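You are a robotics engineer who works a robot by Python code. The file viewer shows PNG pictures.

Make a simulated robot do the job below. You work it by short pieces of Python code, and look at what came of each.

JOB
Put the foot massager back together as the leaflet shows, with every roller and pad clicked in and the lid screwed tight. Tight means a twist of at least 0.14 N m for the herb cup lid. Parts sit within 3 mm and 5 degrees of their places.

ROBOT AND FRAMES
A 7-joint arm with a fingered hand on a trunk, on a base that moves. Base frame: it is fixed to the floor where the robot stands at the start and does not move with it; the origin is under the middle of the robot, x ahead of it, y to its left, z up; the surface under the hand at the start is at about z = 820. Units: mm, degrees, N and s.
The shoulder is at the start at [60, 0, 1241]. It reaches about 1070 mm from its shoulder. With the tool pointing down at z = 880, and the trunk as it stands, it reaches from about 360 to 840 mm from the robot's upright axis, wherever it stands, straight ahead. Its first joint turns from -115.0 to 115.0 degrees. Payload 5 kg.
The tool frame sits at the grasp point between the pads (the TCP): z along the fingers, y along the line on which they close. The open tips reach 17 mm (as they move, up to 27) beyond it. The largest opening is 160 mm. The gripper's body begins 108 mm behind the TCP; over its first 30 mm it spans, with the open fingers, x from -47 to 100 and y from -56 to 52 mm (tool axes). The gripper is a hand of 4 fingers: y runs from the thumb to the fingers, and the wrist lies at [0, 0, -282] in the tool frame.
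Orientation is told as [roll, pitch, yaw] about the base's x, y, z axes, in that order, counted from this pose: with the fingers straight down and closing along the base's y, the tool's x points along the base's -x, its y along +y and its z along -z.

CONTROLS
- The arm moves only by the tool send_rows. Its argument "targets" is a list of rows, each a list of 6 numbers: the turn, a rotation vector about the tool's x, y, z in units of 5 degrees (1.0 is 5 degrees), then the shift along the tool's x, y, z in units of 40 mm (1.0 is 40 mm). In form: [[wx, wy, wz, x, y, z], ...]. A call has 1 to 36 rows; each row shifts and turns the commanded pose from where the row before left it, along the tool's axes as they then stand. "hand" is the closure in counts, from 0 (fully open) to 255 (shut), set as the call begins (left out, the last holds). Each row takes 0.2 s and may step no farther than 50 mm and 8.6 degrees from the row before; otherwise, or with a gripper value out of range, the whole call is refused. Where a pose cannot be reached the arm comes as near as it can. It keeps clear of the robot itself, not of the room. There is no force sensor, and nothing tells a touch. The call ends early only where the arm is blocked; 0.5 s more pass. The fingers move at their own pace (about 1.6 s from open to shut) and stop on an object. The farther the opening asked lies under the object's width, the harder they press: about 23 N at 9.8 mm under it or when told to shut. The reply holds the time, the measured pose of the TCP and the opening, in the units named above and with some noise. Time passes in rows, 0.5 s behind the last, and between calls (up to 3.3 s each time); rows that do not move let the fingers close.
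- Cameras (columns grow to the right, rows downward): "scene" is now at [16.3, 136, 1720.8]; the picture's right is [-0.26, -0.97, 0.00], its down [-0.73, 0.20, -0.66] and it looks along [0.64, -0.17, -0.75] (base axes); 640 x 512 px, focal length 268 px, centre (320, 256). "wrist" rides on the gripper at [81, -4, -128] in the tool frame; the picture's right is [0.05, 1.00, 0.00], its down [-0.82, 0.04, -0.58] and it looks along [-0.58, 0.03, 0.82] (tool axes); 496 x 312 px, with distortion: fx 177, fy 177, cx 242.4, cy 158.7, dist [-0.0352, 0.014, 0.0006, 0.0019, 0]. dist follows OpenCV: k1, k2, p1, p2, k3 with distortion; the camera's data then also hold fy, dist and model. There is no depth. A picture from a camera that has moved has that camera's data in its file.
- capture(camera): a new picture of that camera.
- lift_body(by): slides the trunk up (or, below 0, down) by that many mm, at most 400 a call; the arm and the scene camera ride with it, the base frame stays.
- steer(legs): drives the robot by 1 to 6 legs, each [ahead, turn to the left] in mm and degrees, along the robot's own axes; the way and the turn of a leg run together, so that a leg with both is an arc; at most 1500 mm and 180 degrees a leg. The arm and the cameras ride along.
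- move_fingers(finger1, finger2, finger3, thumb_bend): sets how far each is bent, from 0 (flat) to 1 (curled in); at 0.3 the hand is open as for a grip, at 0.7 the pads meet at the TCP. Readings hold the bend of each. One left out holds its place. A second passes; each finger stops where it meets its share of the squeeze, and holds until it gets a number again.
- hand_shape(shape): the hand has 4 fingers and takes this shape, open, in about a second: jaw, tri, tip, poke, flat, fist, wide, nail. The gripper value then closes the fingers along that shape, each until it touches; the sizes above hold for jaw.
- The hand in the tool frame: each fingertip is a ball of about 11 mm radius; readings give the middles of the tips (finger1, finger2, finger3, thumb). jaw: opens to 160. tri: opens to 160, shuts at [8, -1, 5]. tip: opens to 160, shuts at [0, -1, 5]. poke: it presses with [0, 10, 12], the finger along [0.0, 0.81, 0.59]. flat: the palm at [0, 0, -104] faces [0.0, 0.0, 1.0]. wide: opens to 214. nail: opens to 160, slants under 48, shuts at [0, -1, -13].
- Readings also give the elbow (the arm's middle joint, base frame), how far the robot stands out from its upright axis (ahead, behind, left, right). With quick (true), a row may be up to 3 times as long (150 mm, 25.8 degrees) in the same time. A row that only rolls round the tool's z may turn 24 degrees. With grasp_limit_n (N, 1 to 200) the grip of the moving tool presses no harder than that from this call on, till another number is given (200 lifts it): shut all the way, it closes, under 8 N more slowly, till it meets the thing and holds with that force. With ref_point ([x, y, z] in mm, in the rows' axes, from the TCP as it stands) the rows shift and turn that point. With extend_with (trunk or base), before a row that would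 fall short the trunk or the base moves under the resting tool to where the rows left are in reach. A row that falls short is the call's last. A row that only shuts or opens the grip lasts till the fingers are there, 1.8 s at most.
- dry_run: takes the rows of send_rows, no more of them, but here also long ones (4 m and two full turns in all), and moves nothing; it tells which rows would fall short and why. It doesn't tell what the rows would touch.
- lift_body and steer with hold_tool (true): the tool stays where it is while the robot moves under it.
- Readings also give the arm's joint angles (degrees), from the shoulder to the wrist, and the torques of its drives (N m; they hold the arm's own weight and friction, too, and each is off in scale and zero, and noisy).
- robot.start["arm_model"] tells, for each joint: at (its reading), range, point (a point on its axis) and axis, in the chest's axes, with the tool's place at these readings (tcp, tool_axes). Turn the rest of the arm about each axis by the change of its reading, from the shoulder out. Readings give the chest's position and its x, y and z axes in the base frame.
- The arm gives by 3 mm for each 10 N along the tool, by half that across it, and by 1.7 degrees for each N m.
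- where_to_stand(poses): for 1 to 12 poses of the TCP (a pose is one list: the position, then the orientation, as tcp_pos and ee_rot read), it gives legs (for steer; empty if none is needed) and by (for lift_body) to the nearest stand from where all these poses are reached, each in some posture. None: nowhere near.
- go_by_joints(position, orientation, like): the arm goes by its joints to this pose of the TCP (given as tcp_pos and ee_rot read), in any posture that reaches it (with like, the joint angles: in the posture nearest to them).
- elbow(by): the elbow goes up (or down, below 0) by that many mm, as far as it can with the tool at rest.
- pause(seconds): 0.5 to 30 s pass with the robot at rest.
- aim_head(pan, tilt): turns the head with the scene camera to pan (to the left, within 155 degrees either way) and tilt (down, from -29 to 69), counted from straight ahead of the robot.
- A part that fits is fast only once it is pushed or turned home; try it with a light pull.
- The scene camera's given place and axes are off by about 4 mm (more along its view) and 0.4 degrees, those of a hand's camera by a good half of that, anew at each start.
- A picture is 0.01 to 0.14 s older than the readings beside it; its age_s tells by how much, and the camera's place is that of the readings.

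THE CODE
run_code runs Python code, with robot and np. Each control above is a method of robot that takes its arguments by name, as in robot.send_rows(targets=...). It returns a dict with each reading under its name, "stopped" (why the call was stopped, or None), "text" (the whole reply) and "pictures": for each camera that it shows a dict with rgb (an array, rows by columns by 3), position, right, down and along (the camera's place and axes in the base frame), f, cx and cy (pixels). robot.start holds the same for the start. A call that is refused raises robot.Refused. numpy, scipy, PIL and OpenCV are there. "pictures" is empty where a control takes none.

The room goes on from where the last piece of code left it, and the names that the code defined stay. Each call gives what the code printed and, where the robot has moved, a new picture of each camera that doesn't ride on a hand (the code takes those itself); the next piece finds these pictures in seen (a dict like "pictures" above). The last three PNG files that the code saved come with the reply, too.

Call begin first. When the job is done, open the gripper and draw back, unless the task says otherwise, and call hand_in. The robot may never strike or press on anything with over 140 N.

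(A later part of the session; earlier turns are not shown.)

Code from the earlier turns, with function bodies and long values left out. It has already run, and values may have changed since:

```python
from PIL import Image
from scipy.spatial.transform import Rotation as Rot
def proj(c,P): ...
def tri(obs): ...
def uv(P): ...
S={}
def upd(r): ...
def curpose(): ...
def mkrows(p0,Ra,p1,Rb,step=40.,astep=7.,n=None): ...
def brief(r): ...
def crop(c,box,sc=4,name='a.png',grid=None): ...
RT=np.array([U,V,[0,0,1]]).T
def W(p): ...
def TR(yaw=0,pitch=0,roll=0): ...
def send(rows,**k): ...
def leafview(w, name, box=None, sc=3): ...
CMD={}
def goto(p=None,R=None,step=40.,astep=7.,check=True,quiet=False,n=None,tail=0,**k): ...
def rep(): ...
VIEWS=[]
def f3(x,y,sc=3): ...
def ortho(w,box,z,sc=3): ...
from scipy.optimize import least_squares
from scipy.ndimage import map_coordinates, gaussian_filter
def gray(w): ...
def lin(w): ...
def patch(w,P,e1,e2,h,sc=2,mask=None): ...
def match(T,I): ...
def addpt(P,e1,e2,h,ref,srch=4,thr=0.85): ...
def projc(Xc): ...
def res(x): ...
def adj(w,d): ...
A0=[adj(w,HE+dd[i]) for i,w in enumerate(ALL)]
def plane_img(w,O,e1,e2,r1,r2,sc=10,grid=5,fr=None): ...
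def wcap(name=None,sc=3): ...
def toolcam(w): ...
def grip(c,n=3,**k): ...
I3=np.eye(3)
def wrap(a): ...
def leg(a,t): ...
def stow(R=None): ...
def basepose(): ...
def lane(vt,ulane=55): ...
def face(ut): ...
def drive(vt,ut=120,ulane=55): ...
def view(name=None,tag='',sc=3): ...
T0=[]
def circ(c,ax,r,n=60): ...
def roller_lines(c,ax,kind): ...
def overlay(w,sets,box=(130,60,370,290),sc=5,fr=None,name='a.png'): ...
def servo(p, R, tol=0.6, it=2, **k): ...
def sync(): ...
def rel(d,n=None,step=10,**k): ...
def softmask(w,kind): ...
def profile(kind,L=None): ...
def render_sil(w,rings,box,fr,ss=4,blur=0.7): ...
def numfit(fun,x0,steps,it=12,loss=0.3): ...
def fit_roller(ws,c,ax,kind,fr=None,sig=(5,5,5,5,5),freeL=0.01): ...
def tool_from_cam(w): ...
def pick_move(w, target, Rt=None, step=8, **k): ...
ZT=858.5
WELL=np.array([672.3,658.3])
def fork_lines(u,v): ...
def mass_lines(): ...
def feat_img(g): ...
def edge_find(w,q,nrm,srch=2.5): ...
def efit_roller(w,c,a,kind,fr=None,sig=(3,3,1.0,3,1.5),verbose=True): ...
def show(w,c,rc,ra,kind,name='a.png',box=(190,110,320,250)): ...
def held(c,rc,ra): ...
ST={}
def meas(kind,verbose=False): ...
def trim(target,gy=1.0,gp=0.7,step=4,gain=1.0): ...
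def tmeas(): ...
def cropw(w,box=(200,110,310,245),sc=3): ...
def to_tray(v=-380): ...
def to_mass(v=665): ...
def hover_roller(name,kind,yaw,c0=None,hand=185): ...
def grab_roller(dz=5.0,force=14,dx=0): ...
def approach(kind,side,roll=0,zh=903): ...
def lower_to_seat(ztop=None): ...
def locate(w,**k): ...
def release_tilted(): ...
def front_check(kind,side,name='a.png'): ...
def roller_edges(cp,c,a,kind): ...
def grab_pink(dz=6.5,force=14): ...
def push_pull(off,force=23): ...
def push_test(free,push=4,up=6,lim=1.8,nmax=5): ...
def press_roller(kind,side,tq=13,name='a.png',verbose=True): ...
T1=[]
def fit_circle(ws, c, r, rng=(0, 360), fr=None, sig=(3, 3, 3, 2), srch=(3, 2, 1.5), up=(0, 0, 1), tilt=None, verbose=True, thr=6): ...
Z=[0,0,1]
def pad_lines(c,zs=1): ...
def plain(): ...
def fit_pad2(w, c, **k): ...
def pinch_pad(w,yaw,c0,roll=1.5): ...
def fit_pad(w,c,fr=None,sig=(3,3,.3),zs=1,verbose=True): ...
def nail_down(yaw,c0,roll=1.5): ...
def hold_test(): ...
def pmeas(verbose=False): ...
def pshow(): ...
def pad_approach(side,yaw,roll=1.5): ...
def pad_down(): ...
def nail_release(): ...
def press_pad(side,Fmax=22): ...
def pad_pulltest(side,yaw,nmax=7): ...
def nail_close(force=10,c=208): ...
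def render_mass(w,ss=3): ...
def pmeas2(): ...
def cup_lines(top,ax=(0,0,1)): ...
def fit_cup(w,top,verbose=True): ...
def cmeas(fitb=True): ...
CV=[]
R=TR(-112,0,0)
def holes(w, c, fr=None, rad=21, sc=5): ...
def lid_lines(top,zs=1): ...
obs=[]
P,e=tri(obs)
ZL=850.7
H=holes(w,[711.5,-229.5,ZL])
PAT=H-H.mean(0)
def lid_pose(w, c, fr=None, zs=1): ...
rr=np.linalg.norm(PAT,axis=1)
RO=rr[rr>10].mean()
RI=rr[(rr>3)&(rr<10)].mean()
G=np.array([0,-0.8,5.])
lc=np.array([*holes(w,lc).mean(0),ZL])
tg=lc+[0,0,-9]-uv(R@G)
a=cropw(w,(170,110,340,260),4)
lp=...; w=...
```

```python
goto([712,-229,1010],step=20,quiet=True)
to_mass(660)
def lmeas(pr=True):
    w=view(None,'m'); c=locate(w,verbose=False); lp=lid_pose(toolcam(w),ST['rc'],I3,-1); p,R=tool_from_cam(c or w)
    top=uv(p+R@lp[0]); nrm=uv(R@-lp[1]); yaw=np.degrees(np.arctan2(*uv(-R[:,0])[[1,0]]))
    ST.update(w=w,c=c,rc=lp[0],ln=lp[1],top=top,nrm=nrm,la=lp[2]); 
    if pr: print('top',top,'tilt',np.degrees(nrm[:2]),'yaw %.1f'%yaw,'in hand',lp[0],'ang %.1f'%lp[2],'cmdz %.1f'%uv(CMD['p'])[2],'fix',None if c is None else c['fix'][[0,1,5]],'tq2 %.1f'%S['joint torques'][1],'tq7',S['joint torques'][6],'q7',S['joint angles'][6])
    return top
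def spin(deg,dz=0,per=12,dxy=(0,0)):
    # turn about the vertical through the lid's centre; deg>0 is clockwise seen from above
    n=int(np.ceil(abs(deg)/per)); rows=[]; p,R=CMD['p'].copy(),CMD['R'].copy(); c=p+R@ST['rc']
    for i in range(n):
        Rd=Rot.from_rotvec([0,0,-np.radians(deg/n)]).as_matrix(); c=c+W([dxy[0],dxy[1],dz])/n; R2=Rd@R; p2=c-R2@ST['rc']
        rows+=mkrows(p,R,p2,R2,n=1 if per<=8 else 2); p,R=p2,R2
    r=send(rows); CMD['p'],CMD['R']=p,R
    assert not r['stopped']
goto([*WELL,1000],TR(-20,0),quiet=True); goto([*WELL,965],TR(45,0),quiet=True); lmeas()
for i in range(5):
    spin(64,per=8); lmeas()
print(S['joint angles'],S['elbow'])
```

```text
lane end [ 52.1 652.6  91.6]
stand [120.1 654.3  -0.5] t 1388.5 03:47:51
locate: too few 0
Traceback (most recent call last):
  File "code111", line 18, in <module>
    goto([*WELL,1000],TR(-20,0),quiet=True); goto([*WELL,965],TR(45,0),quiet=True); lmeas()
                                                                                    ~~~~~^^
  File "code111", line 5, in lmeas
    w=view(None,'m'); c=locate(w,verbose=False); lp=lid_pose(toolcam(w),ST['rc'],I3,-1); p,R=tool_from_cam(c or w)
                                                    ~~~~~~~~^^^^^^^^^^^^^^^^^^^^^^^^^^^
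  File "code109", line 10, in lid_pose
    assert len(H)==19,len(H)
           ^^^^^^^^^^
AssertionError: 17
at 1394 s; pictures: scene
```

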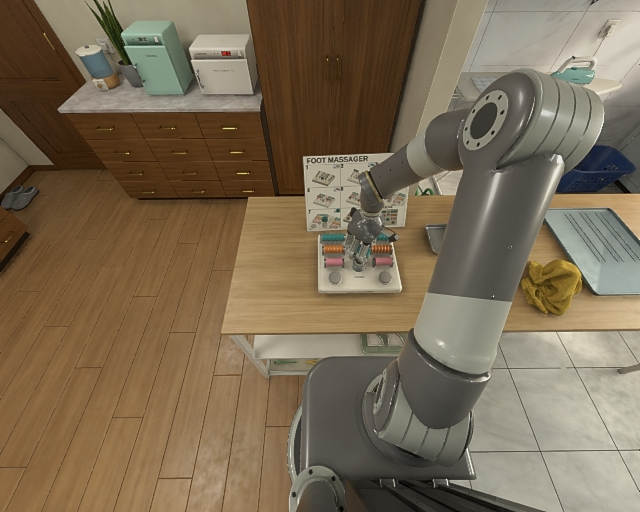

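```python
w=VIEWS[-1]; print(S['fingertips'],S['joint angles'])
Image.fromarray(cropw(w,(130,90,400,312),4)).save('a.png')
print(holes(toolcam(w),ST['rc'],I3).round(1).tolist())
```

```text
[[30.1, 16.6, 6.0], [-0.2, 32.6, 6.0], [-30.2, 9.7, 5.5], [-0.5, -35.4, 4.1]] [21.1, 34.6, 26.5, 113.6, -35.9, 43.5, -125.2]
[[-0.4, -14.5], [7.6, -13.7], [-7.6, -11.2], [13.9, -8.9], [4.7, -6.4], [-2.6, -5.1], [-12.2, -4.8], [17.2, -1.8], [9.5, -0.6], [2.2, 0.7], [-5.2, 1.8], [-12.9, 3.0], [16.4, 6.1], [6.9, 6.4], [-0.4, 7.6], [11.9, 12.5], [4.8, 15.7]]
at 1394 s; pictures: a.png
```

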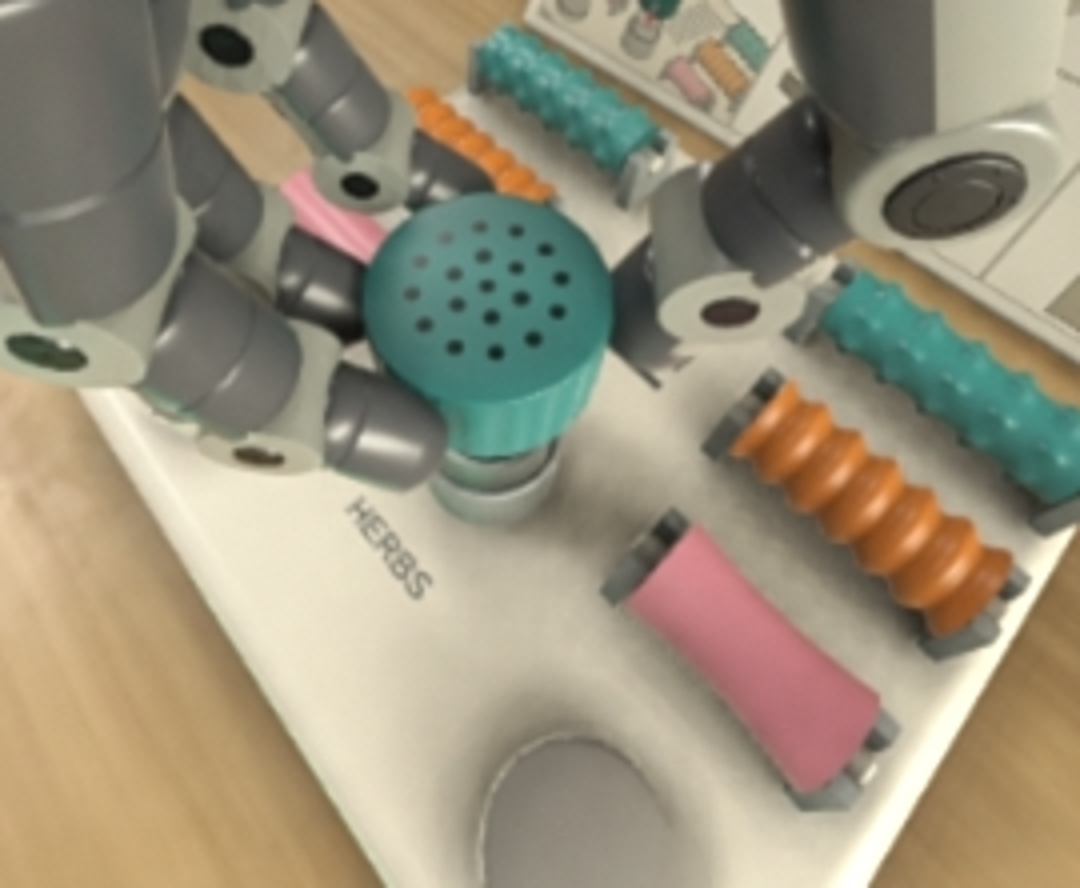

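```python
from scipy.ndimage import minimum_filter
def holes(w,c,fr=None,rad=19,sc=5):
    im=plane_img(w,c,(1,0,0),(0,1,0),(-rad-4,rad+4),(-rad-4,rad+4),sc,0,fr).astype(float)[...,1]+1
    g=gaussian_filter(im,0.7*sc)/gaussian_filter(im,3*sc)
    ys,xs=np.nonzero((g==minimum_filter(g,4*sc))&(g<0.91)); out=[]
    for x,y in zip(xs,ys):
        if np.hypot(x/sc-rad-4,y/sc-rad-4)>rad: continue
        k=int(1.6*sc); pa=np.clip(1-g[y-k:y+k+1,x-k:x+k+1],0,None)**2; yy,xx=np.mgrid[-k:k+1,-k:k+1]
        out.append([(x+(pa*xx).sum()/pa.sum())/sc-rad-4,(y+(pa*yy).sum()/pa.sum())/sc-rad-4])
    return np.array(out)+np.array(c[:2])
def lid_pose(w,c,fr=None,zs=1):
    fr=RT if fr is None else fr; c=np.array(c,float)
    for k in range(2):
        H=holes(w,c,fr); D=np.linalg.norm(H[:,None]-H[None],axis=2)
        sc_=(np.minimum(np.minimum(np.abs(D-RO),np.abs(D-RI)),D)<0.9).sum(1); c[:2]=H[sc_.argmax()]
    d=H-c[:2]; rr=np.linalg.norm(d,axis=1); keep=np.minimum(np.minimum(np.abs(rr-RO),np.abs(rr-RI)),rr)<1.3; H,d,rr=H[keep],d[keep],rr[keep]
    assert len(H)>=12,len(H)
    q=proj(w,np.c_[H,np.full(len(H),c[2])]@fr.T); an=np.arctan2(d[:,1],d[:,0]); out=rr>11; inn=(rr>3)&~out
    ao=np.angle(np.exp(12j*an[out]).sum())/12; ai=np.angle(np.exp(6j*an[inn]).sum())/6
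    A=np.where(out,ao+np.round((an-ao)/(np.pi/6))*np.pi/6,ai+np.round((an-ai)/(np.pi/3))*np.pi/3); Rr=np.where(out,RO,np.where(inn,RI,0))
    M=np.stack([Rr*np.cos(A),Rr*np.sin(A),0*A],1)
    f=lambda x:(proj(w,(c+x[:3]+Rot.from_rotvec(x[3:]).apply(M))@fr.T)-q).ravel()
    so=least_squares(f,np.zeros(6),loss='soft_l1',f_scale=0.08); x=so.x
    return c+x[:3],Rot.from_rotvec(x[3:]).apply([0,0,1.]),zs*np.degrees(ai+x[5]),np.sqrt((so.fun**2).mean())
def well_fix(w):
    cc,_,_=fit_circle([w],[*WELL,ZT],22.1,(-72,73),sig=(2,2,.01,.01),srch=(2.5,1.5),verbose=False,thr=5)
    c=dict(w); fx=np.array([*(WELL-cc[:2]),0]); c['position']=w['position']+W(fx); c['fix']=np.r_[fx,0,0,0]; return c
print([well_fix(a)['fix'][:2] for a in (A0[4],A0[6],A0[10],A0[12],CV[0],CV[1])])
def lmeas(pr=True):
    w=view(None,'m'); c=well_fix(w); lp=lid_pose(toolcam(w),ST['rc'],I3,-1); p,R=tool_from_cam(c)
    top=uv(p+R@lp[0]); nrm=uv(R@-lp[1]); yaw=np.degrees(np.arctan2(*uv(-R[:,0])[[1,0]]))
    ST.update(w=w,c=c,rc=lp[0],ln=lp[1],top=top,nrm=nrm,la=lp[2]); 
    if pr: print('top',top,'tilt',np.degrees(nrm[:2]),'yaw %.1f'%yaw,'in hand',lp[0],'ang %.1f'%lp[2],'cmdz %.1f'%uv(CMD['p'])[2],'fix',c['fix'][:2],'tq2 %.1f'%S['joint torques'][1],'tq7',S['joint torques'][6],'q7',S['joint angles'][6])
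    return top
lmeas()
for i in range(5):
    spin(64,per=8); lmeas()
print(S['joint angles'],S['elbow'])
```

```text
[array([ 0.6, -0.1]), array([-0.36, -0.56]), array([-0.7 , -0.12]), array([-0.18, -0.6 ]), array([ 0.27, -0.66]), array([0.98, 0.01])]
top [671.   656.32 970.5 ] tilt [-0.49  1.02] yaw 44.7 in hand [ 2.15  0.65 -5.11] ang 9.1 cmdz 965.0 fix [ 0.77 -0.5 ] tq2 -17.6 tq7 -0.12 q7 -125.2
top [670.37 655.99 968.25] tilt [ 0.86 -0.16] yaw -18.9 in hand [ 2.22  0.6  -5.31] ang 9.4 cmdz 965.0 fix [ 1.79 -1.38] tq2 -17.4 tq7 -0.15 q7 -71.8
top [669.16 655.7  970.85] tilt [ 0.24 -1.24] yaw -82.9 in hand [ 2.23  0.72 -5.43] ang 9.4 cmdz 965.0 fix [ 0.64 -1.14] tq2 -17.8 tq7 -0.1 q7 -19.2
top [669.29 655.83 969.82] tilt [-0.06 -0.96] yaw -146.9 in hand [ 2.38  0.99 -5.41] ang 9.4 cmdz 965.0 fix [-1.45  0.85] tq2 -18.2 tq7 -0.21 q7 32.3
top [669.3  657.3  969.21] tilt [-1.04  0.15] yaw 149.0 in hand [ 2.1   0.61 -5.08] ang 9.6 cmdz 965.0 fix [0.48 1.4 ] tq2 -16.7 tq7 -0.14 q7 82.9
top [668.24 655.33 970.94] tilt [-0.65  1.09] yaw 85.3 in hand [ 2.19  0.65 -5.63] ang 9.8 cmdz 965.0 fix [-1.53 -0.4 ] tq2 -16.0 tq7 -0.18 q7 132.5
[-41.8, 43.8, -50.7, 114.0, 34.3, 53.5, 132.5] [582.4, 713.1, 1498.3]
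at 1407 s; pictures: scene
```

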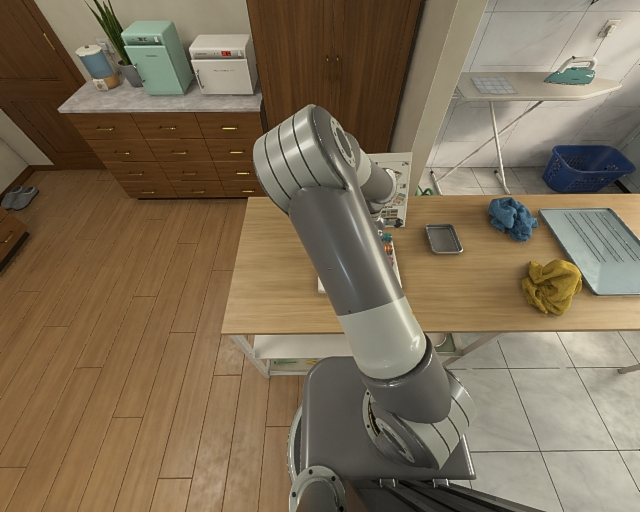

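```python
import inspect
spin(-160,per=8); lmeas()
spin(-160,per=8); lmeas()
print(S['joint angles'],S["joints allow a turn about the tool's z of"])
from PIL import Image
Image.fromarray(ST['w']['rgb']).resize((1488,936),Image.LANCZOS).save('w.png')
```

```text
top [669.7  655.75 968.33] tilt [-0.31 -1.38] yaw -115.0 in hand [ 2.14  0.63 -5.51] ang 9.9 cmdz 965.0 fix [-0.77 -0.29] tq2 -17.8 tq7 -0.12 q7 6.9
top [671.89 656.47 968.94] tilt [-0.59  0.98] yaw 44.6 in hand [ 1.95  0.58 -4.97] ang 9.8 cmdz 965.0 fix [0.34 0.51] tq2 -18.0 tq7 -0.17 q7 -124.5
[22.1, 34.8, 27.5, 113.7, -36.8, 43.2, -124.5] [360.0, -60.0]
at 1417 s; pictures: scene, w.png
```

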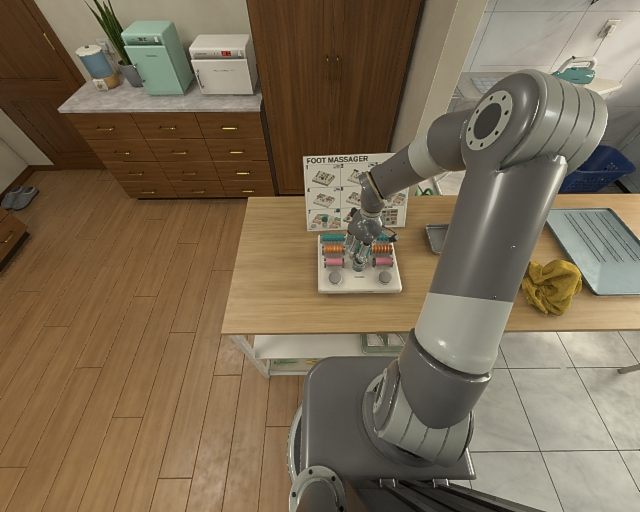

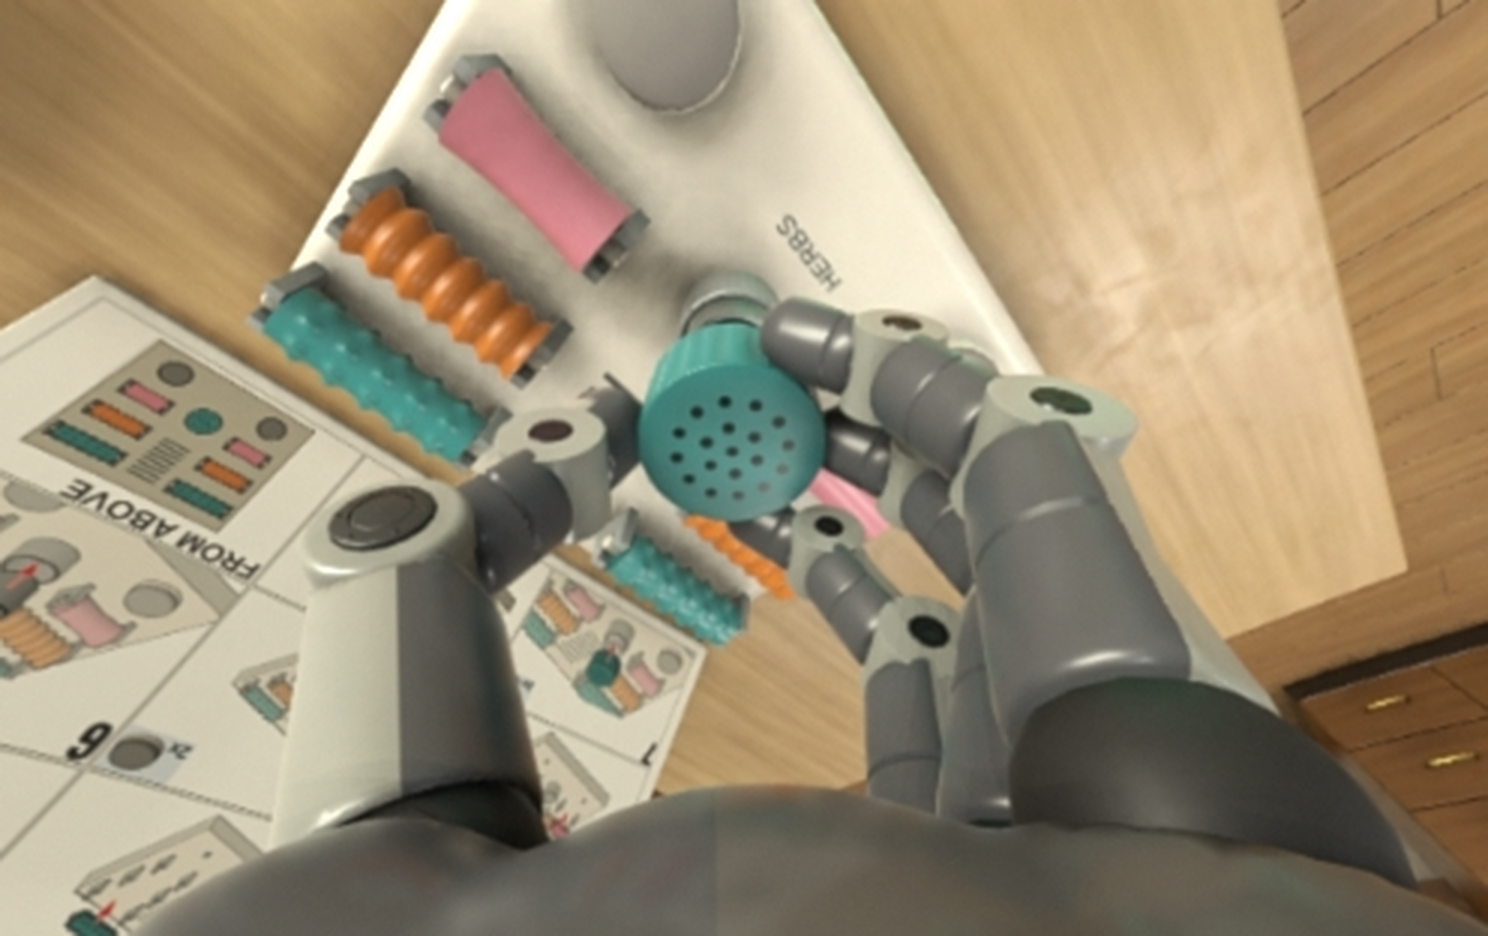

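```python
def level(nrm,gain=1.0):
    n=np.array(nrm,float); n/=np.linalg.norm(n); ax=np.cross(W(n),[0,0,1.])*gain
    R2=Rot.from_rotvec(ax).as_matrix()@CMD['R']; c=CMD['p']+CMD['R']@ST['rc']
    goto(uv(c-R2@ST['rc']),R2,check=False,quiet=True)
ns=[];ts=[]
for i in range(2):
    lmeas(); ns.append(ST['nrm']); ts.append(ST['top'])
level(np.mean(ns,0),0.9)
t=np.mean(ts,0)
rel([WELL[0]-t[0],WELL[1]-t[1],-31],step=8)
for i in range(3): lmeas()
Image.fromarray(ST['w']['rgb'][60:230,150:340]).resize((1140,1020),Image.LANCZOS).save('w.png')
```

```text
top [671.74 656.37 968.98] tilt [-0.51  1.32] yaw 44.6 in hand [ 1.95  0.57 -5.01] ang 9.8 cmdz 965.0 fix [0.17 0.44] tq2 -17.4 tq7 -0.15 q7 -124.5
top [671.81 656.35 968.96] tilt [-0.4   1.19] yaw 44.6 in hand [ 1.94  0.57 -4.99] ang 9.9 cmdz 965.0 fix [0.21 0.42] tq2 -17.3 tq7 -0.08 q7 -124.5
top [671.78 658.28 939.24] tilt [0.17 0.21] yaw 45.2 in hand [ 1.92  0.56 -4.98] ang 9.8 cmdz 934.0 fix [0.9  0.83] tq2 -18.4 tq7 -0.16 q7 -123.3
top [671.81 658.16 939.26] tilt [0.13 0.22] yaw 45.2 in hand [ 1.93  0.56 -4.99] ang 9.9 cmdz 934.0 fix [0.94 0.71] tq2 -17.7 tq7 -0.17 q7 -123.3
top [671.74 658.24 939.3 ] tilt [0.18 0.16] yaw 45.2 in hand [ 1.96  0.57 -5.03] ang 9.8 cmdz 934.0 fix [0.9 0.8] tq2 -17.7 tq7 -0.16 q7 -123.3
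at 1421 s; pictures: scene, w.png
```

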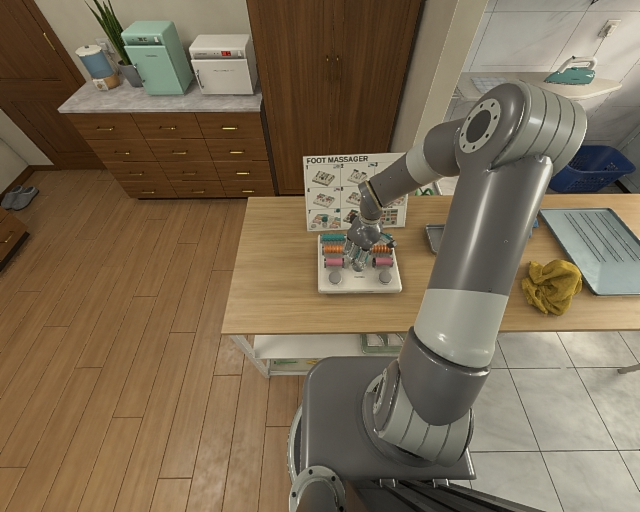

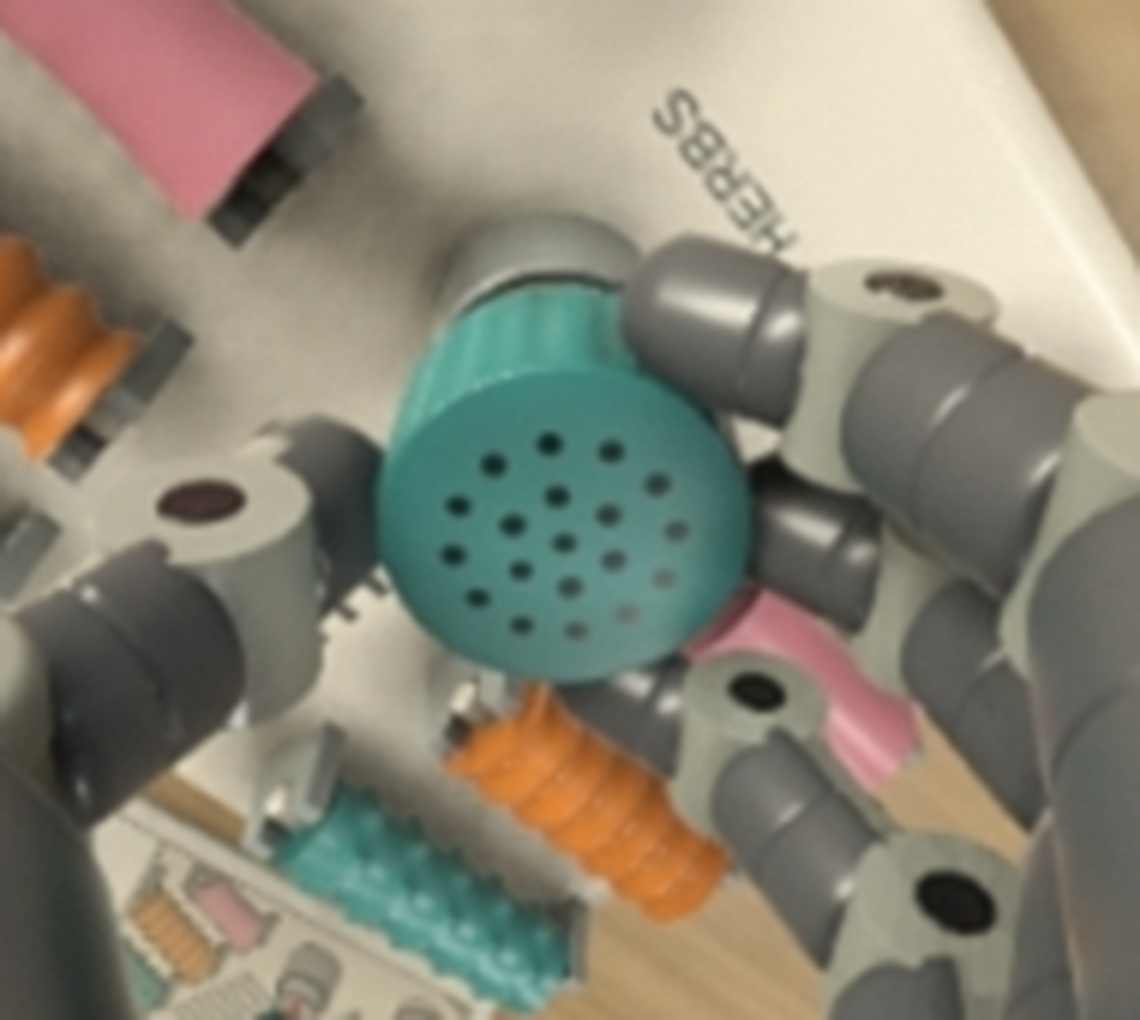

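```python
def tq(n=3):
    T=[]
    for i in range(n):
        r=robot.pause(seconds=0.5); upd(r); T.append(r['joint torques'])
    return np.mean(T,0)
t0=tq(4); print('base',t0)
rel([0.4,0,-6],step=3); lmeas()
for k in range(4):
    rel([0,0,-3],step=1.5); lmeas()
    if abs(S['joint torques'][1]-t0[1])>3.5: break
print(tq(4))
Image.fromarray(ST['w']['rgb'][60:230,150:340]).resize((1140,1020),Image.LANCZOS).save('w.png')
```

```text
base [  0.16 -18.34   1.82  -6.48   0.04   0.1   -0.13]
top [672.58 658.24 931.67] tilt [0.21 0.2 ] yaw 45.1 in hand [ 1.97  0.56 -5.04] ang 9.9 cmdz 928.0 fix [0.78 0.57] tq2 -18.3 tq7 -0.14 q7 -122.8
top [672.52 658.33 929.2 ] tilt [0.12 0.16] yaw 45.2 in hand [ 1.92  0.56 -4.97] ang 9.8 cmdz 925.0 fix [1.26 0.27] tq2 -18.5 tq7 -0.2 q7 -122.5
top [672.5  658.19 927.27] tilt [-0.06  0.1 ] yaw 45.2 in hand [ 1.93  0.57 -5.  ] ang 9.8 cmdz 922.0 fix [ 0.45 -0.78] tq2 -17.8 tq7 -0.08 q7 -122.3
top [672.7  658.58 923.64] tilt [0.09 0.31] yaw 45.1 in hand [ 1.93  0.56 -4.99] ang 9.8 cmdz 919.0 fix [0.74 0.9 ] tq2 -18.4 tq7 -0.16 q7 -122.0
top [672.23 659.42 919.97] tilt [0.01 0.14] yaw 45.1 in hand [ 1.89  0.57 -4.92] ang 9.8 cmdz 916.0 fix [ 0.29 -1.21] tq2 -18.3 tq7 -0.18 q7 -121.5
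[  0.01 -18.02   2.03  -6.34   0.01   0.09  -0.16]
at 1431 s; pictures: scene, w.png
```

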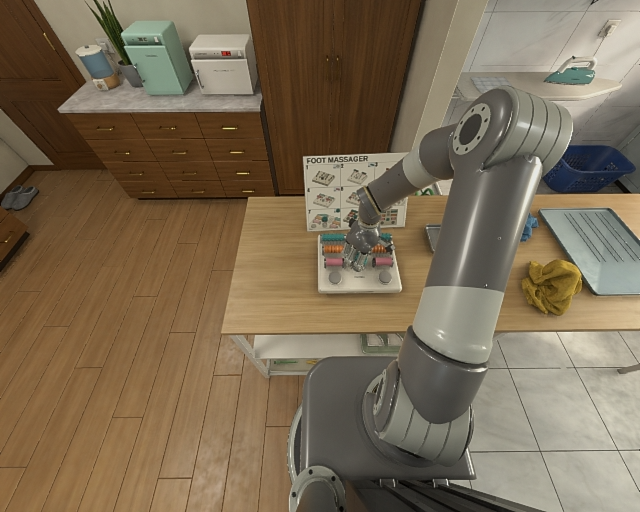

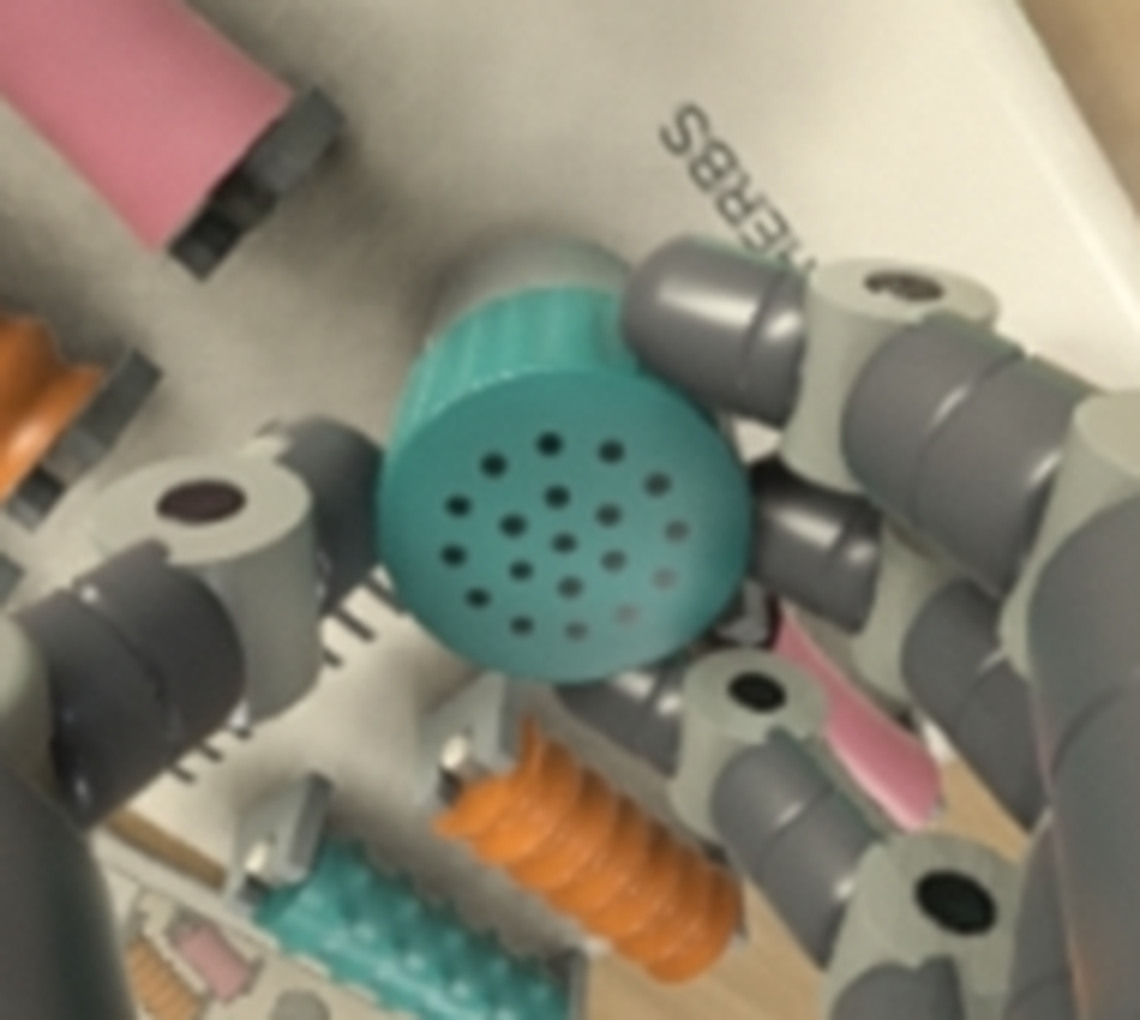

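```python
t0=tq(3); print('base',t0)
def lm2():
    try: lmeas()
    except Exception as e: print('lmeas failed',e)
for k in range(10):
    rel([0,0,-1.5],step=1.5); lm2(); t=tq(2); print('   ',np.round(t-t0,2))
    if abs(t[1]-t0[1])>1.4: break
Image.fromarray(ST['w']['rgb'][60:230,150:340]).resize((1140,1020),Image.LANCZOS).save('w.png')
```

```text
base [  0.03 -18.47   2.07  -6.01   0.06   0.1   -0.13]
top [672.29 659.12 919.24] tilt [0.07 0.17] yaw 45.2 in hand [ 1.9   0.56 -4.93] ang 9.9 cmdz 914.5 fix [ 1.06 -0.23] tq2 -18.6 tq7 -0.21 q7 -121.4
    [ 0.15 -0.14 -0.   -0.33 -0.05 -0.01 -0.01]
top [673.17 656.99 918.27] tilt [-0.09 -0.01] yaw 45.1 in hand [ 1.95  0.6  -5.  ] ang 9.7 cmdz 913.0 fix [ 1.62 -0.82] tq2 -18.6 tq7 -0.24 q7 -121.3
    [ 0.23 -0.05  0.06 -0.14 -0.03 -0.   -0.04]
top [672.72 660.22 916.27] tilt [-0.05  1.66] yaw 45.3 in hand [ 1.64  1.06 -5.21] ang 9.8 cmdz 911.5 fix [ 0.67 -0.84] tq2 -17.3 tq7 -0.09 q7 -121.0
    [-0.16  1.23 -0.6   0.68 -0.03  0.02 -0.01]
top [672.86 660.26 916.11] tilt [-0.1   2.08] yaw 45.2 in hand [ 1.6   1.16 -5.28] ang 9.4 cmdz 910.0 fix [ 0.71 -1.05] tq2 -16.9 tq7 -0.16 q7 -120.9
    [ 0.21  1.48 -0.28  0.07 -0.03 -0.08  0.01]
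at 1441 s; pictures: scene, w.png
```

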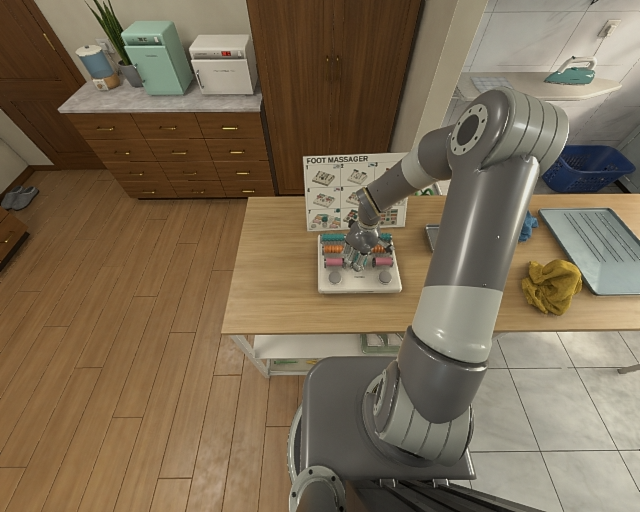

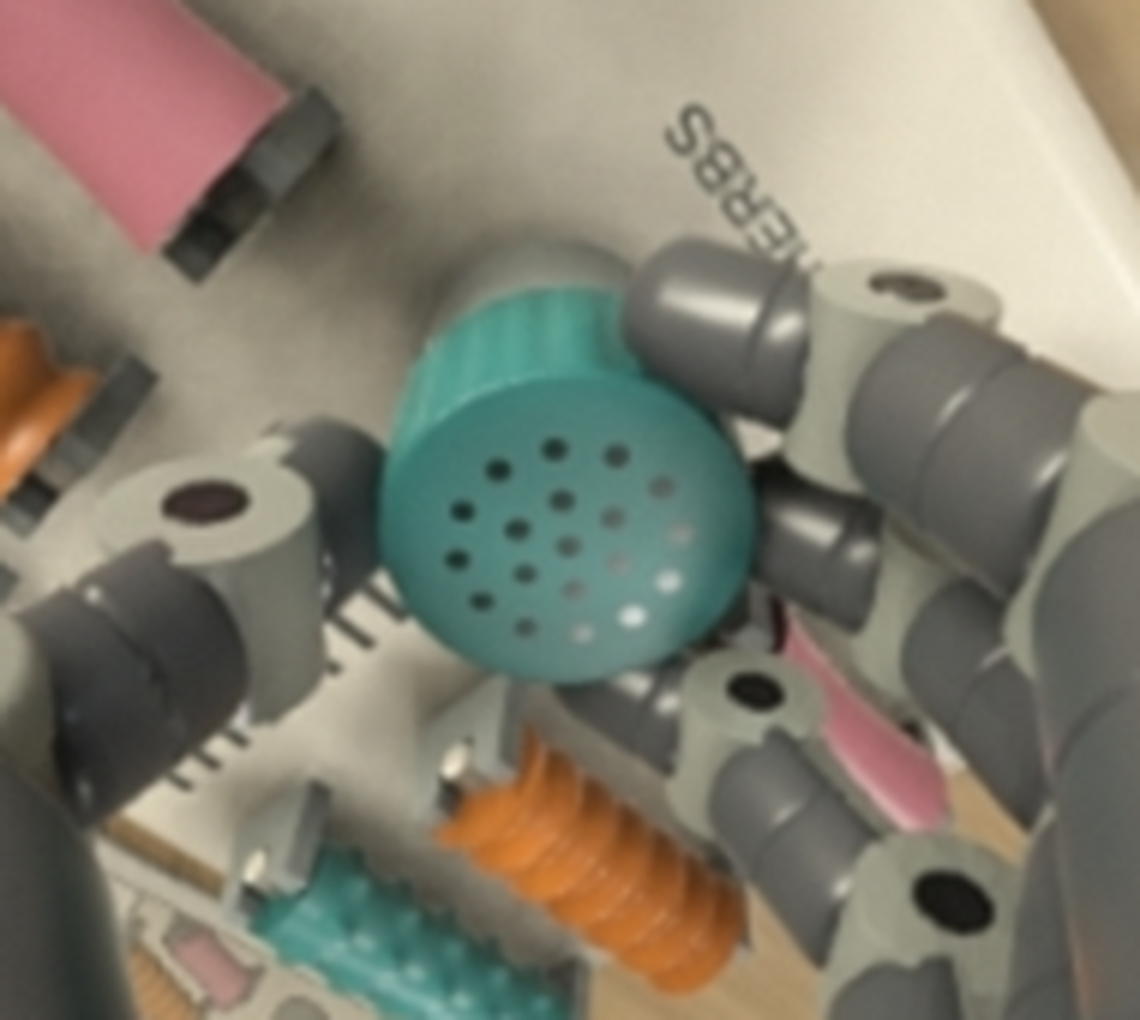

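```python
rel([0,0,3.5],step=1.5); lm2()
rel([-0.2,-1.2,0],step=1.5); lm2(); t=tq(2); print('   ',np.round(t-t0,2))
for k in range(5):
    rel([0,0,-1.5],step=1.5); lm2(); t=tq(2); print('   ',np.round(t-t0,2))
    if abs(t[1]-t0[1])>1.1: break
Image.fromarray(ST['w']['rgb'][60:230,150:340]).resize((1140,1020),Image.LANCZOS).save('w.png')
```

```text
top [672.6  658.94 917.4 ] tilt [ 0.33 -0.37] yaw 45.2 in hand [ 1.91  0.46 -4.92] ang 9.7 cmdz 913.5 fix [0.9  0.16] tq2 -18.5 tq7 -0.17 q7 -121.4
top [672.4  658.4  917.39] tilt [ 0.29 -0.36] yaw 45.3 in hand [ 1.93  0.46 -4.95] ang 9.7 cmdz 913.5 fix [0.06 0.45] tq2 -18.2 tq7 -0.11 q7 -121.5
    [ 0.18 -0.37 -0.3   0.12  0.   -0.   -0.03]
top [672.69 658.33 915.88] tilt [ 0.44 -0.28] yaw 45.2 in hand [ 1.9   0.46 -4.91] ang 9.7 cmdz 912.0 fix [1.69 0.96] tq2 -18.9 tq7 -0.17 q7 -121.4
    [ 0.18 -0.06 -0.01 -0.53 -0.01  0.03 -0.01]
top [672.71 658.32 913.65] tilt [-0.22  0.36] yaw 45.2 in hand [ 1.98  0.64 -4.99] ang 9.9 cmdz 910.5 fix [1.2  0.62] tq2 -18.6 tq7 -0.21 q7 -121.1
    [ 0.09  0.18 -0.09  0.27  0.1   0.2   0.01]
top [672.82 658.24 913.55] tilt [-0.19  0.21] yaw 45.1 in hand [ 1.83  0.54 -5.29] ang 9.9 cmdz 909.0 fix [1.21 0.45] tq2 -17.1 tq7 -0.09 q7 -121.0
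    [-0.08  1.42 -0.19  1.69  0.13  0.44 -0.06]
at 1450 s; pictures: scene, w.png
```

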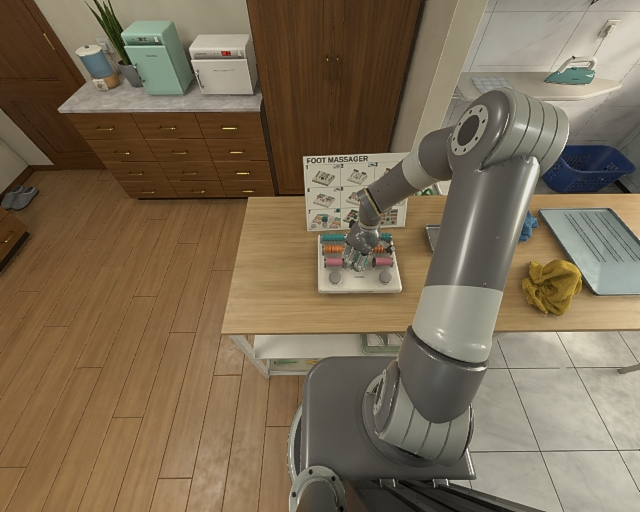

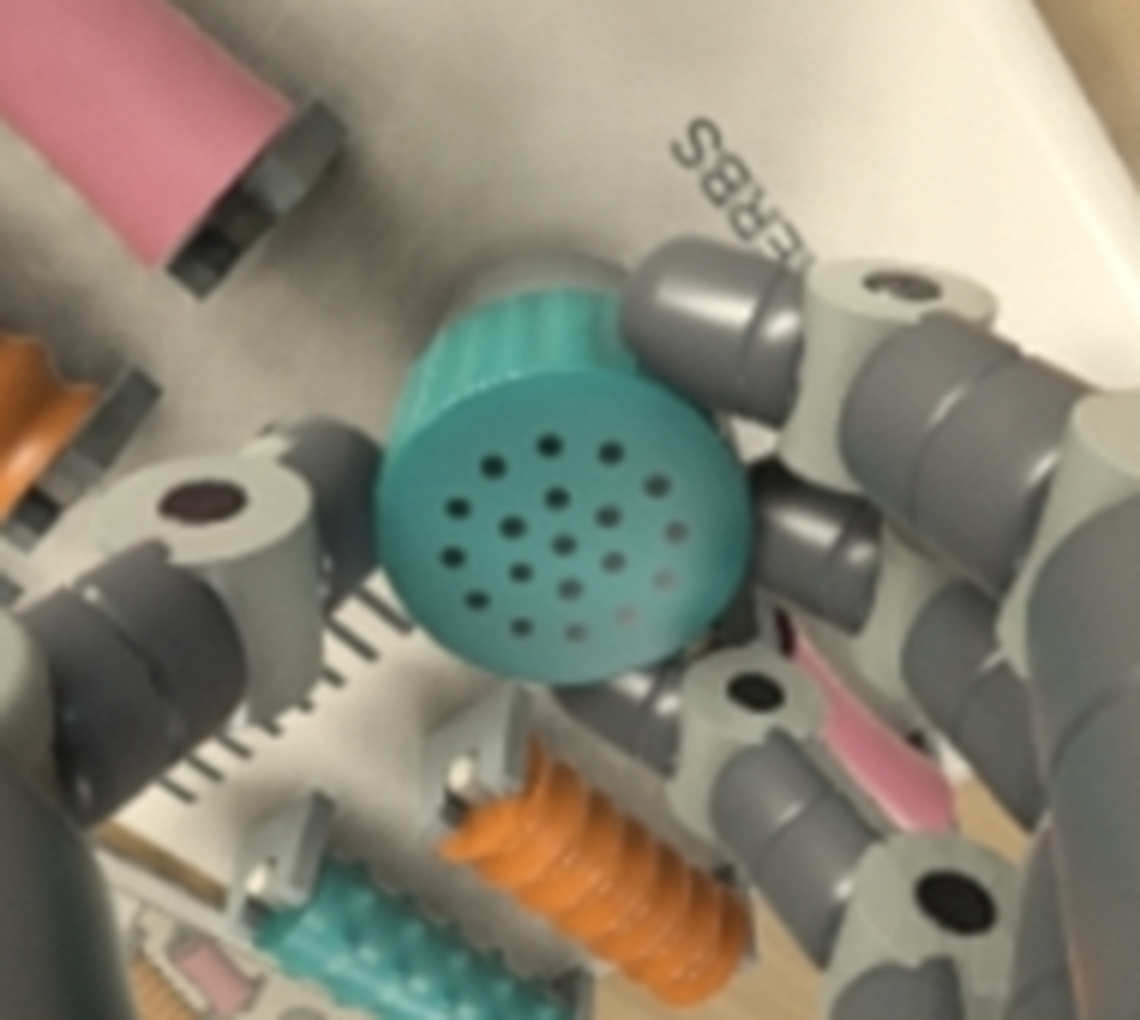

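```python
TURN=0
def stage(deg,dz,dxy=(0,0)):
    global TURN
    spin(deg,dz,per=6,dxy=dxy); TURN+=deg
    lm2(); t=tq(2); print('  turn',TURN,np.round(t-t0,2),'tcp',uv(np.array(S['tcp_pos'])))
    return t
for k in range(3):
    t=stage(30,-0.3)
    if abs(t[6]-t0[6])>0.15 or abs(t[1]-t0[1])>5: break
Image.fromarray(ST['w']['rgb']).resize((1488,936),Image.LANCZOS).save('w.png')
```

```text
top [672.14 658.69 914.33] tilt [ 0.16 -0.1 ] yaw 14.9 in hand [ 1.93  0.76 -5.54] ang 10.3 cmdz 908.7 fix [1.56 0.57] tq2 -17.8 tq7 -0.08 q7 -96.8
  turn 30 [-0.34  1.1  -0.62  0.5   0.08 -0.04 -0.07] tcp [672.57 659.51 909.9 ]
top [672.09 658.57 914.68] tilt [0.07 0.08] yaw -15.1 in hand [ 1.84  1.16 -5.51] ang 10.2 cmdz 908.4 fix [1.6 0. ] tq2 -17.2 tq7 -0.11 q7 -72.6
  turn 60 [ 0.21  1.12 -1.61  1.26  0.07  0.39  0.02] tcp [672.14 657.27 909.5 ]
top [672.45 658.01 912.54] tilt [0.07 0.06] yaw -45.0 in hand [ 2.01  1.6  -5.77] ang 10.2 cmdz 908.1 fix [ 0.58 -1.58] tq2 -16.6 tq7 -0.12 q7 -49.6
  turn 90 [ 0.99  1.5  -3.34  1.86 -0.27  0.44 -0.02] tcp [672.35 657.72 909.8 ]
at 1459 s; pictures: scene, w.png
```

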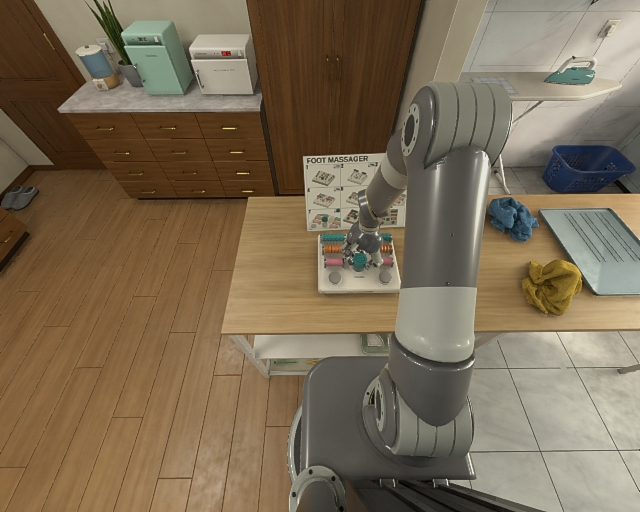

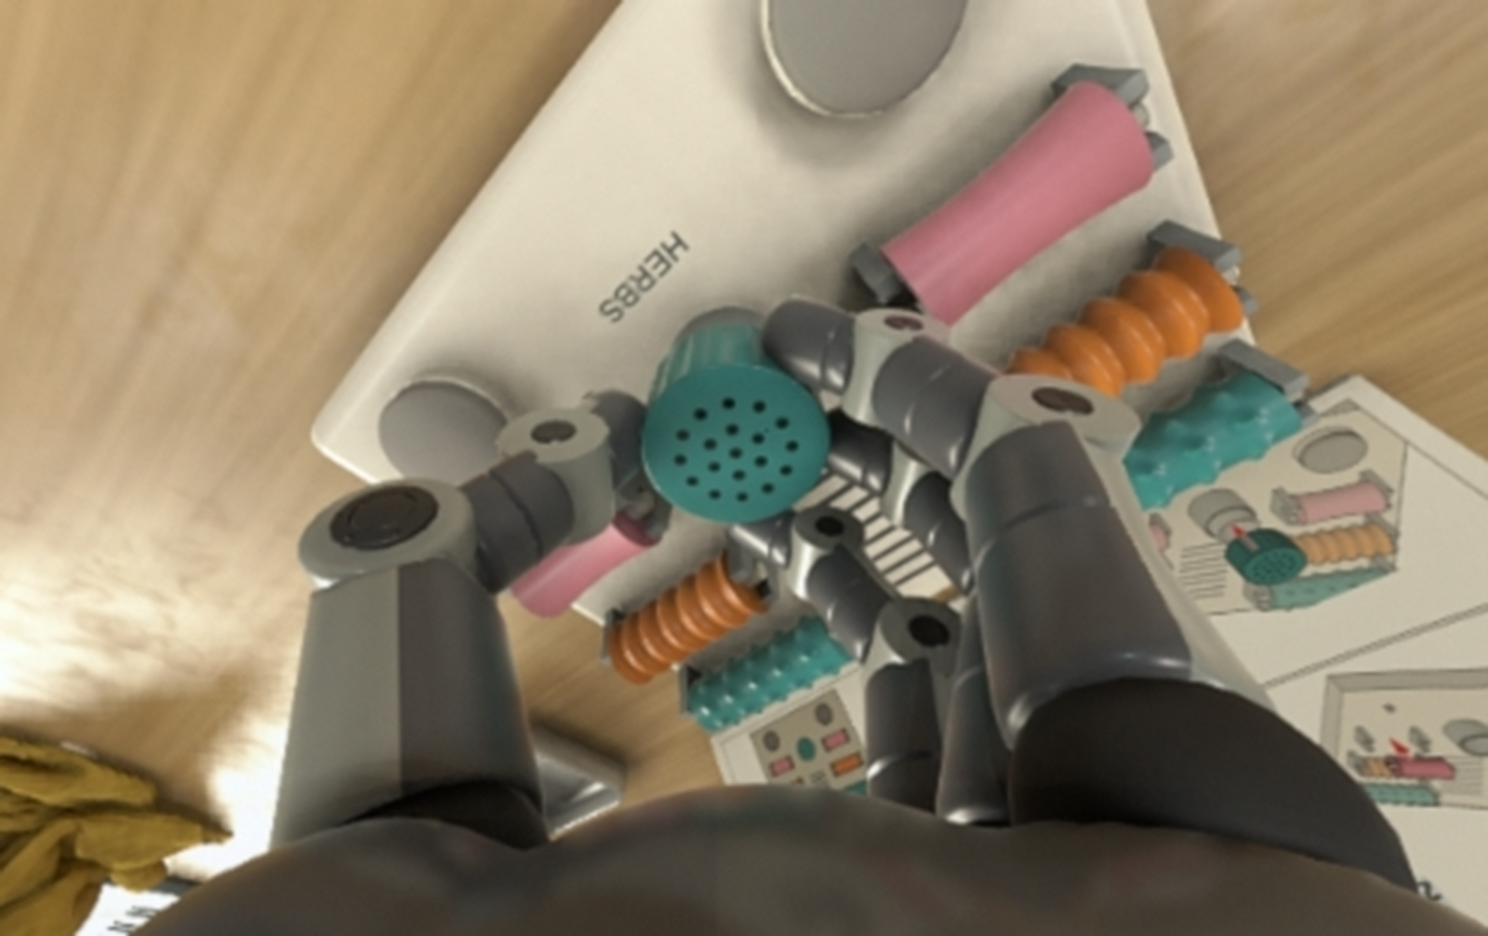

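```python
rel([0.5,0.5,0],step=1); lm2()
for k in range(4):
    t=stage(30,-0.3)
    if abs(t[6]-t0[6])>0.15 or abs(t[1]-t0[1])>6 or abs(ST['la']-10)>2.5: break
Image.fromarray(ST['w']['rgb']).resize((1488,936),Image.LANCZOS).save('w.png')
```

```text
top [672.53 658.01 912.41] tilt [-0.09  0.01] yaw -45.0 in hand [ 1.97  1.31 -5.78] ang 10.2 cmdz 908.1 fix [ 0.65 -1.52] tq2 -16.7 tq7 -0.16 q7 -49.5
top [672.45 657.98 912.49] tilt [-0.11 -0.25] yaw -75.0 in hand [ 1.99  1.45 -5.87] ang 10.3 cmdz 907.8 fix [-0.09 -1.88] tq2 -17.1 tq7 -0.1 q7 -26.6
  turn 120 [ 0.27  1.86 -3.23  2.02 -0.03  0.44  0.02] tcp [672.15 657.68 907.9 ]
top [672.19 658.11 912.44] tilt [-0.11 -0.18] yaw -104.9 in hand [ 2.07  1.35 -6.05] ang 10.4 cmdz 907.5 fix [-0.64 -1.22] tq2 -16.1 tq7 -0.13 q7 -5.2
  turn 150 [ 0.58  2.39 -4.47  2.08 -0.15  0.27 -0.01] tcp [671.56 658.06 907.5 ]
top [672.43 658.46 913.41] tilt [ 0.06 -0.18] yaw -135.1 in hand [ 2.09  1.1  -5.98] ang 10.4 cmdz 907.2 fix [-0.89  0.01] tq2 -15.6 tq7 -0.11 q7 17.1
  turn 180 [-0.08  2.71 -4.79  2.45 -0.12  0.26  0.06] tcp [670.12 658.56 908.8 ]
top [672.21 658.24 912.21] tilt [-0.11 -0.13] yaw -165.1 in hand [ 2.13  0.99 -6.06] ang 10.4 cmdz 906.9 fix [-0.39 -0.83] tq2 -15.7 tq7 -0.14 q7 39.5
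  turn 210 [-0.55  2.26 -5.25  1.97 -0.05  0.35 -0.03] tcp [669.96 659.75 907.9 ]
at 1471 s; pictures: scene, w.png
```

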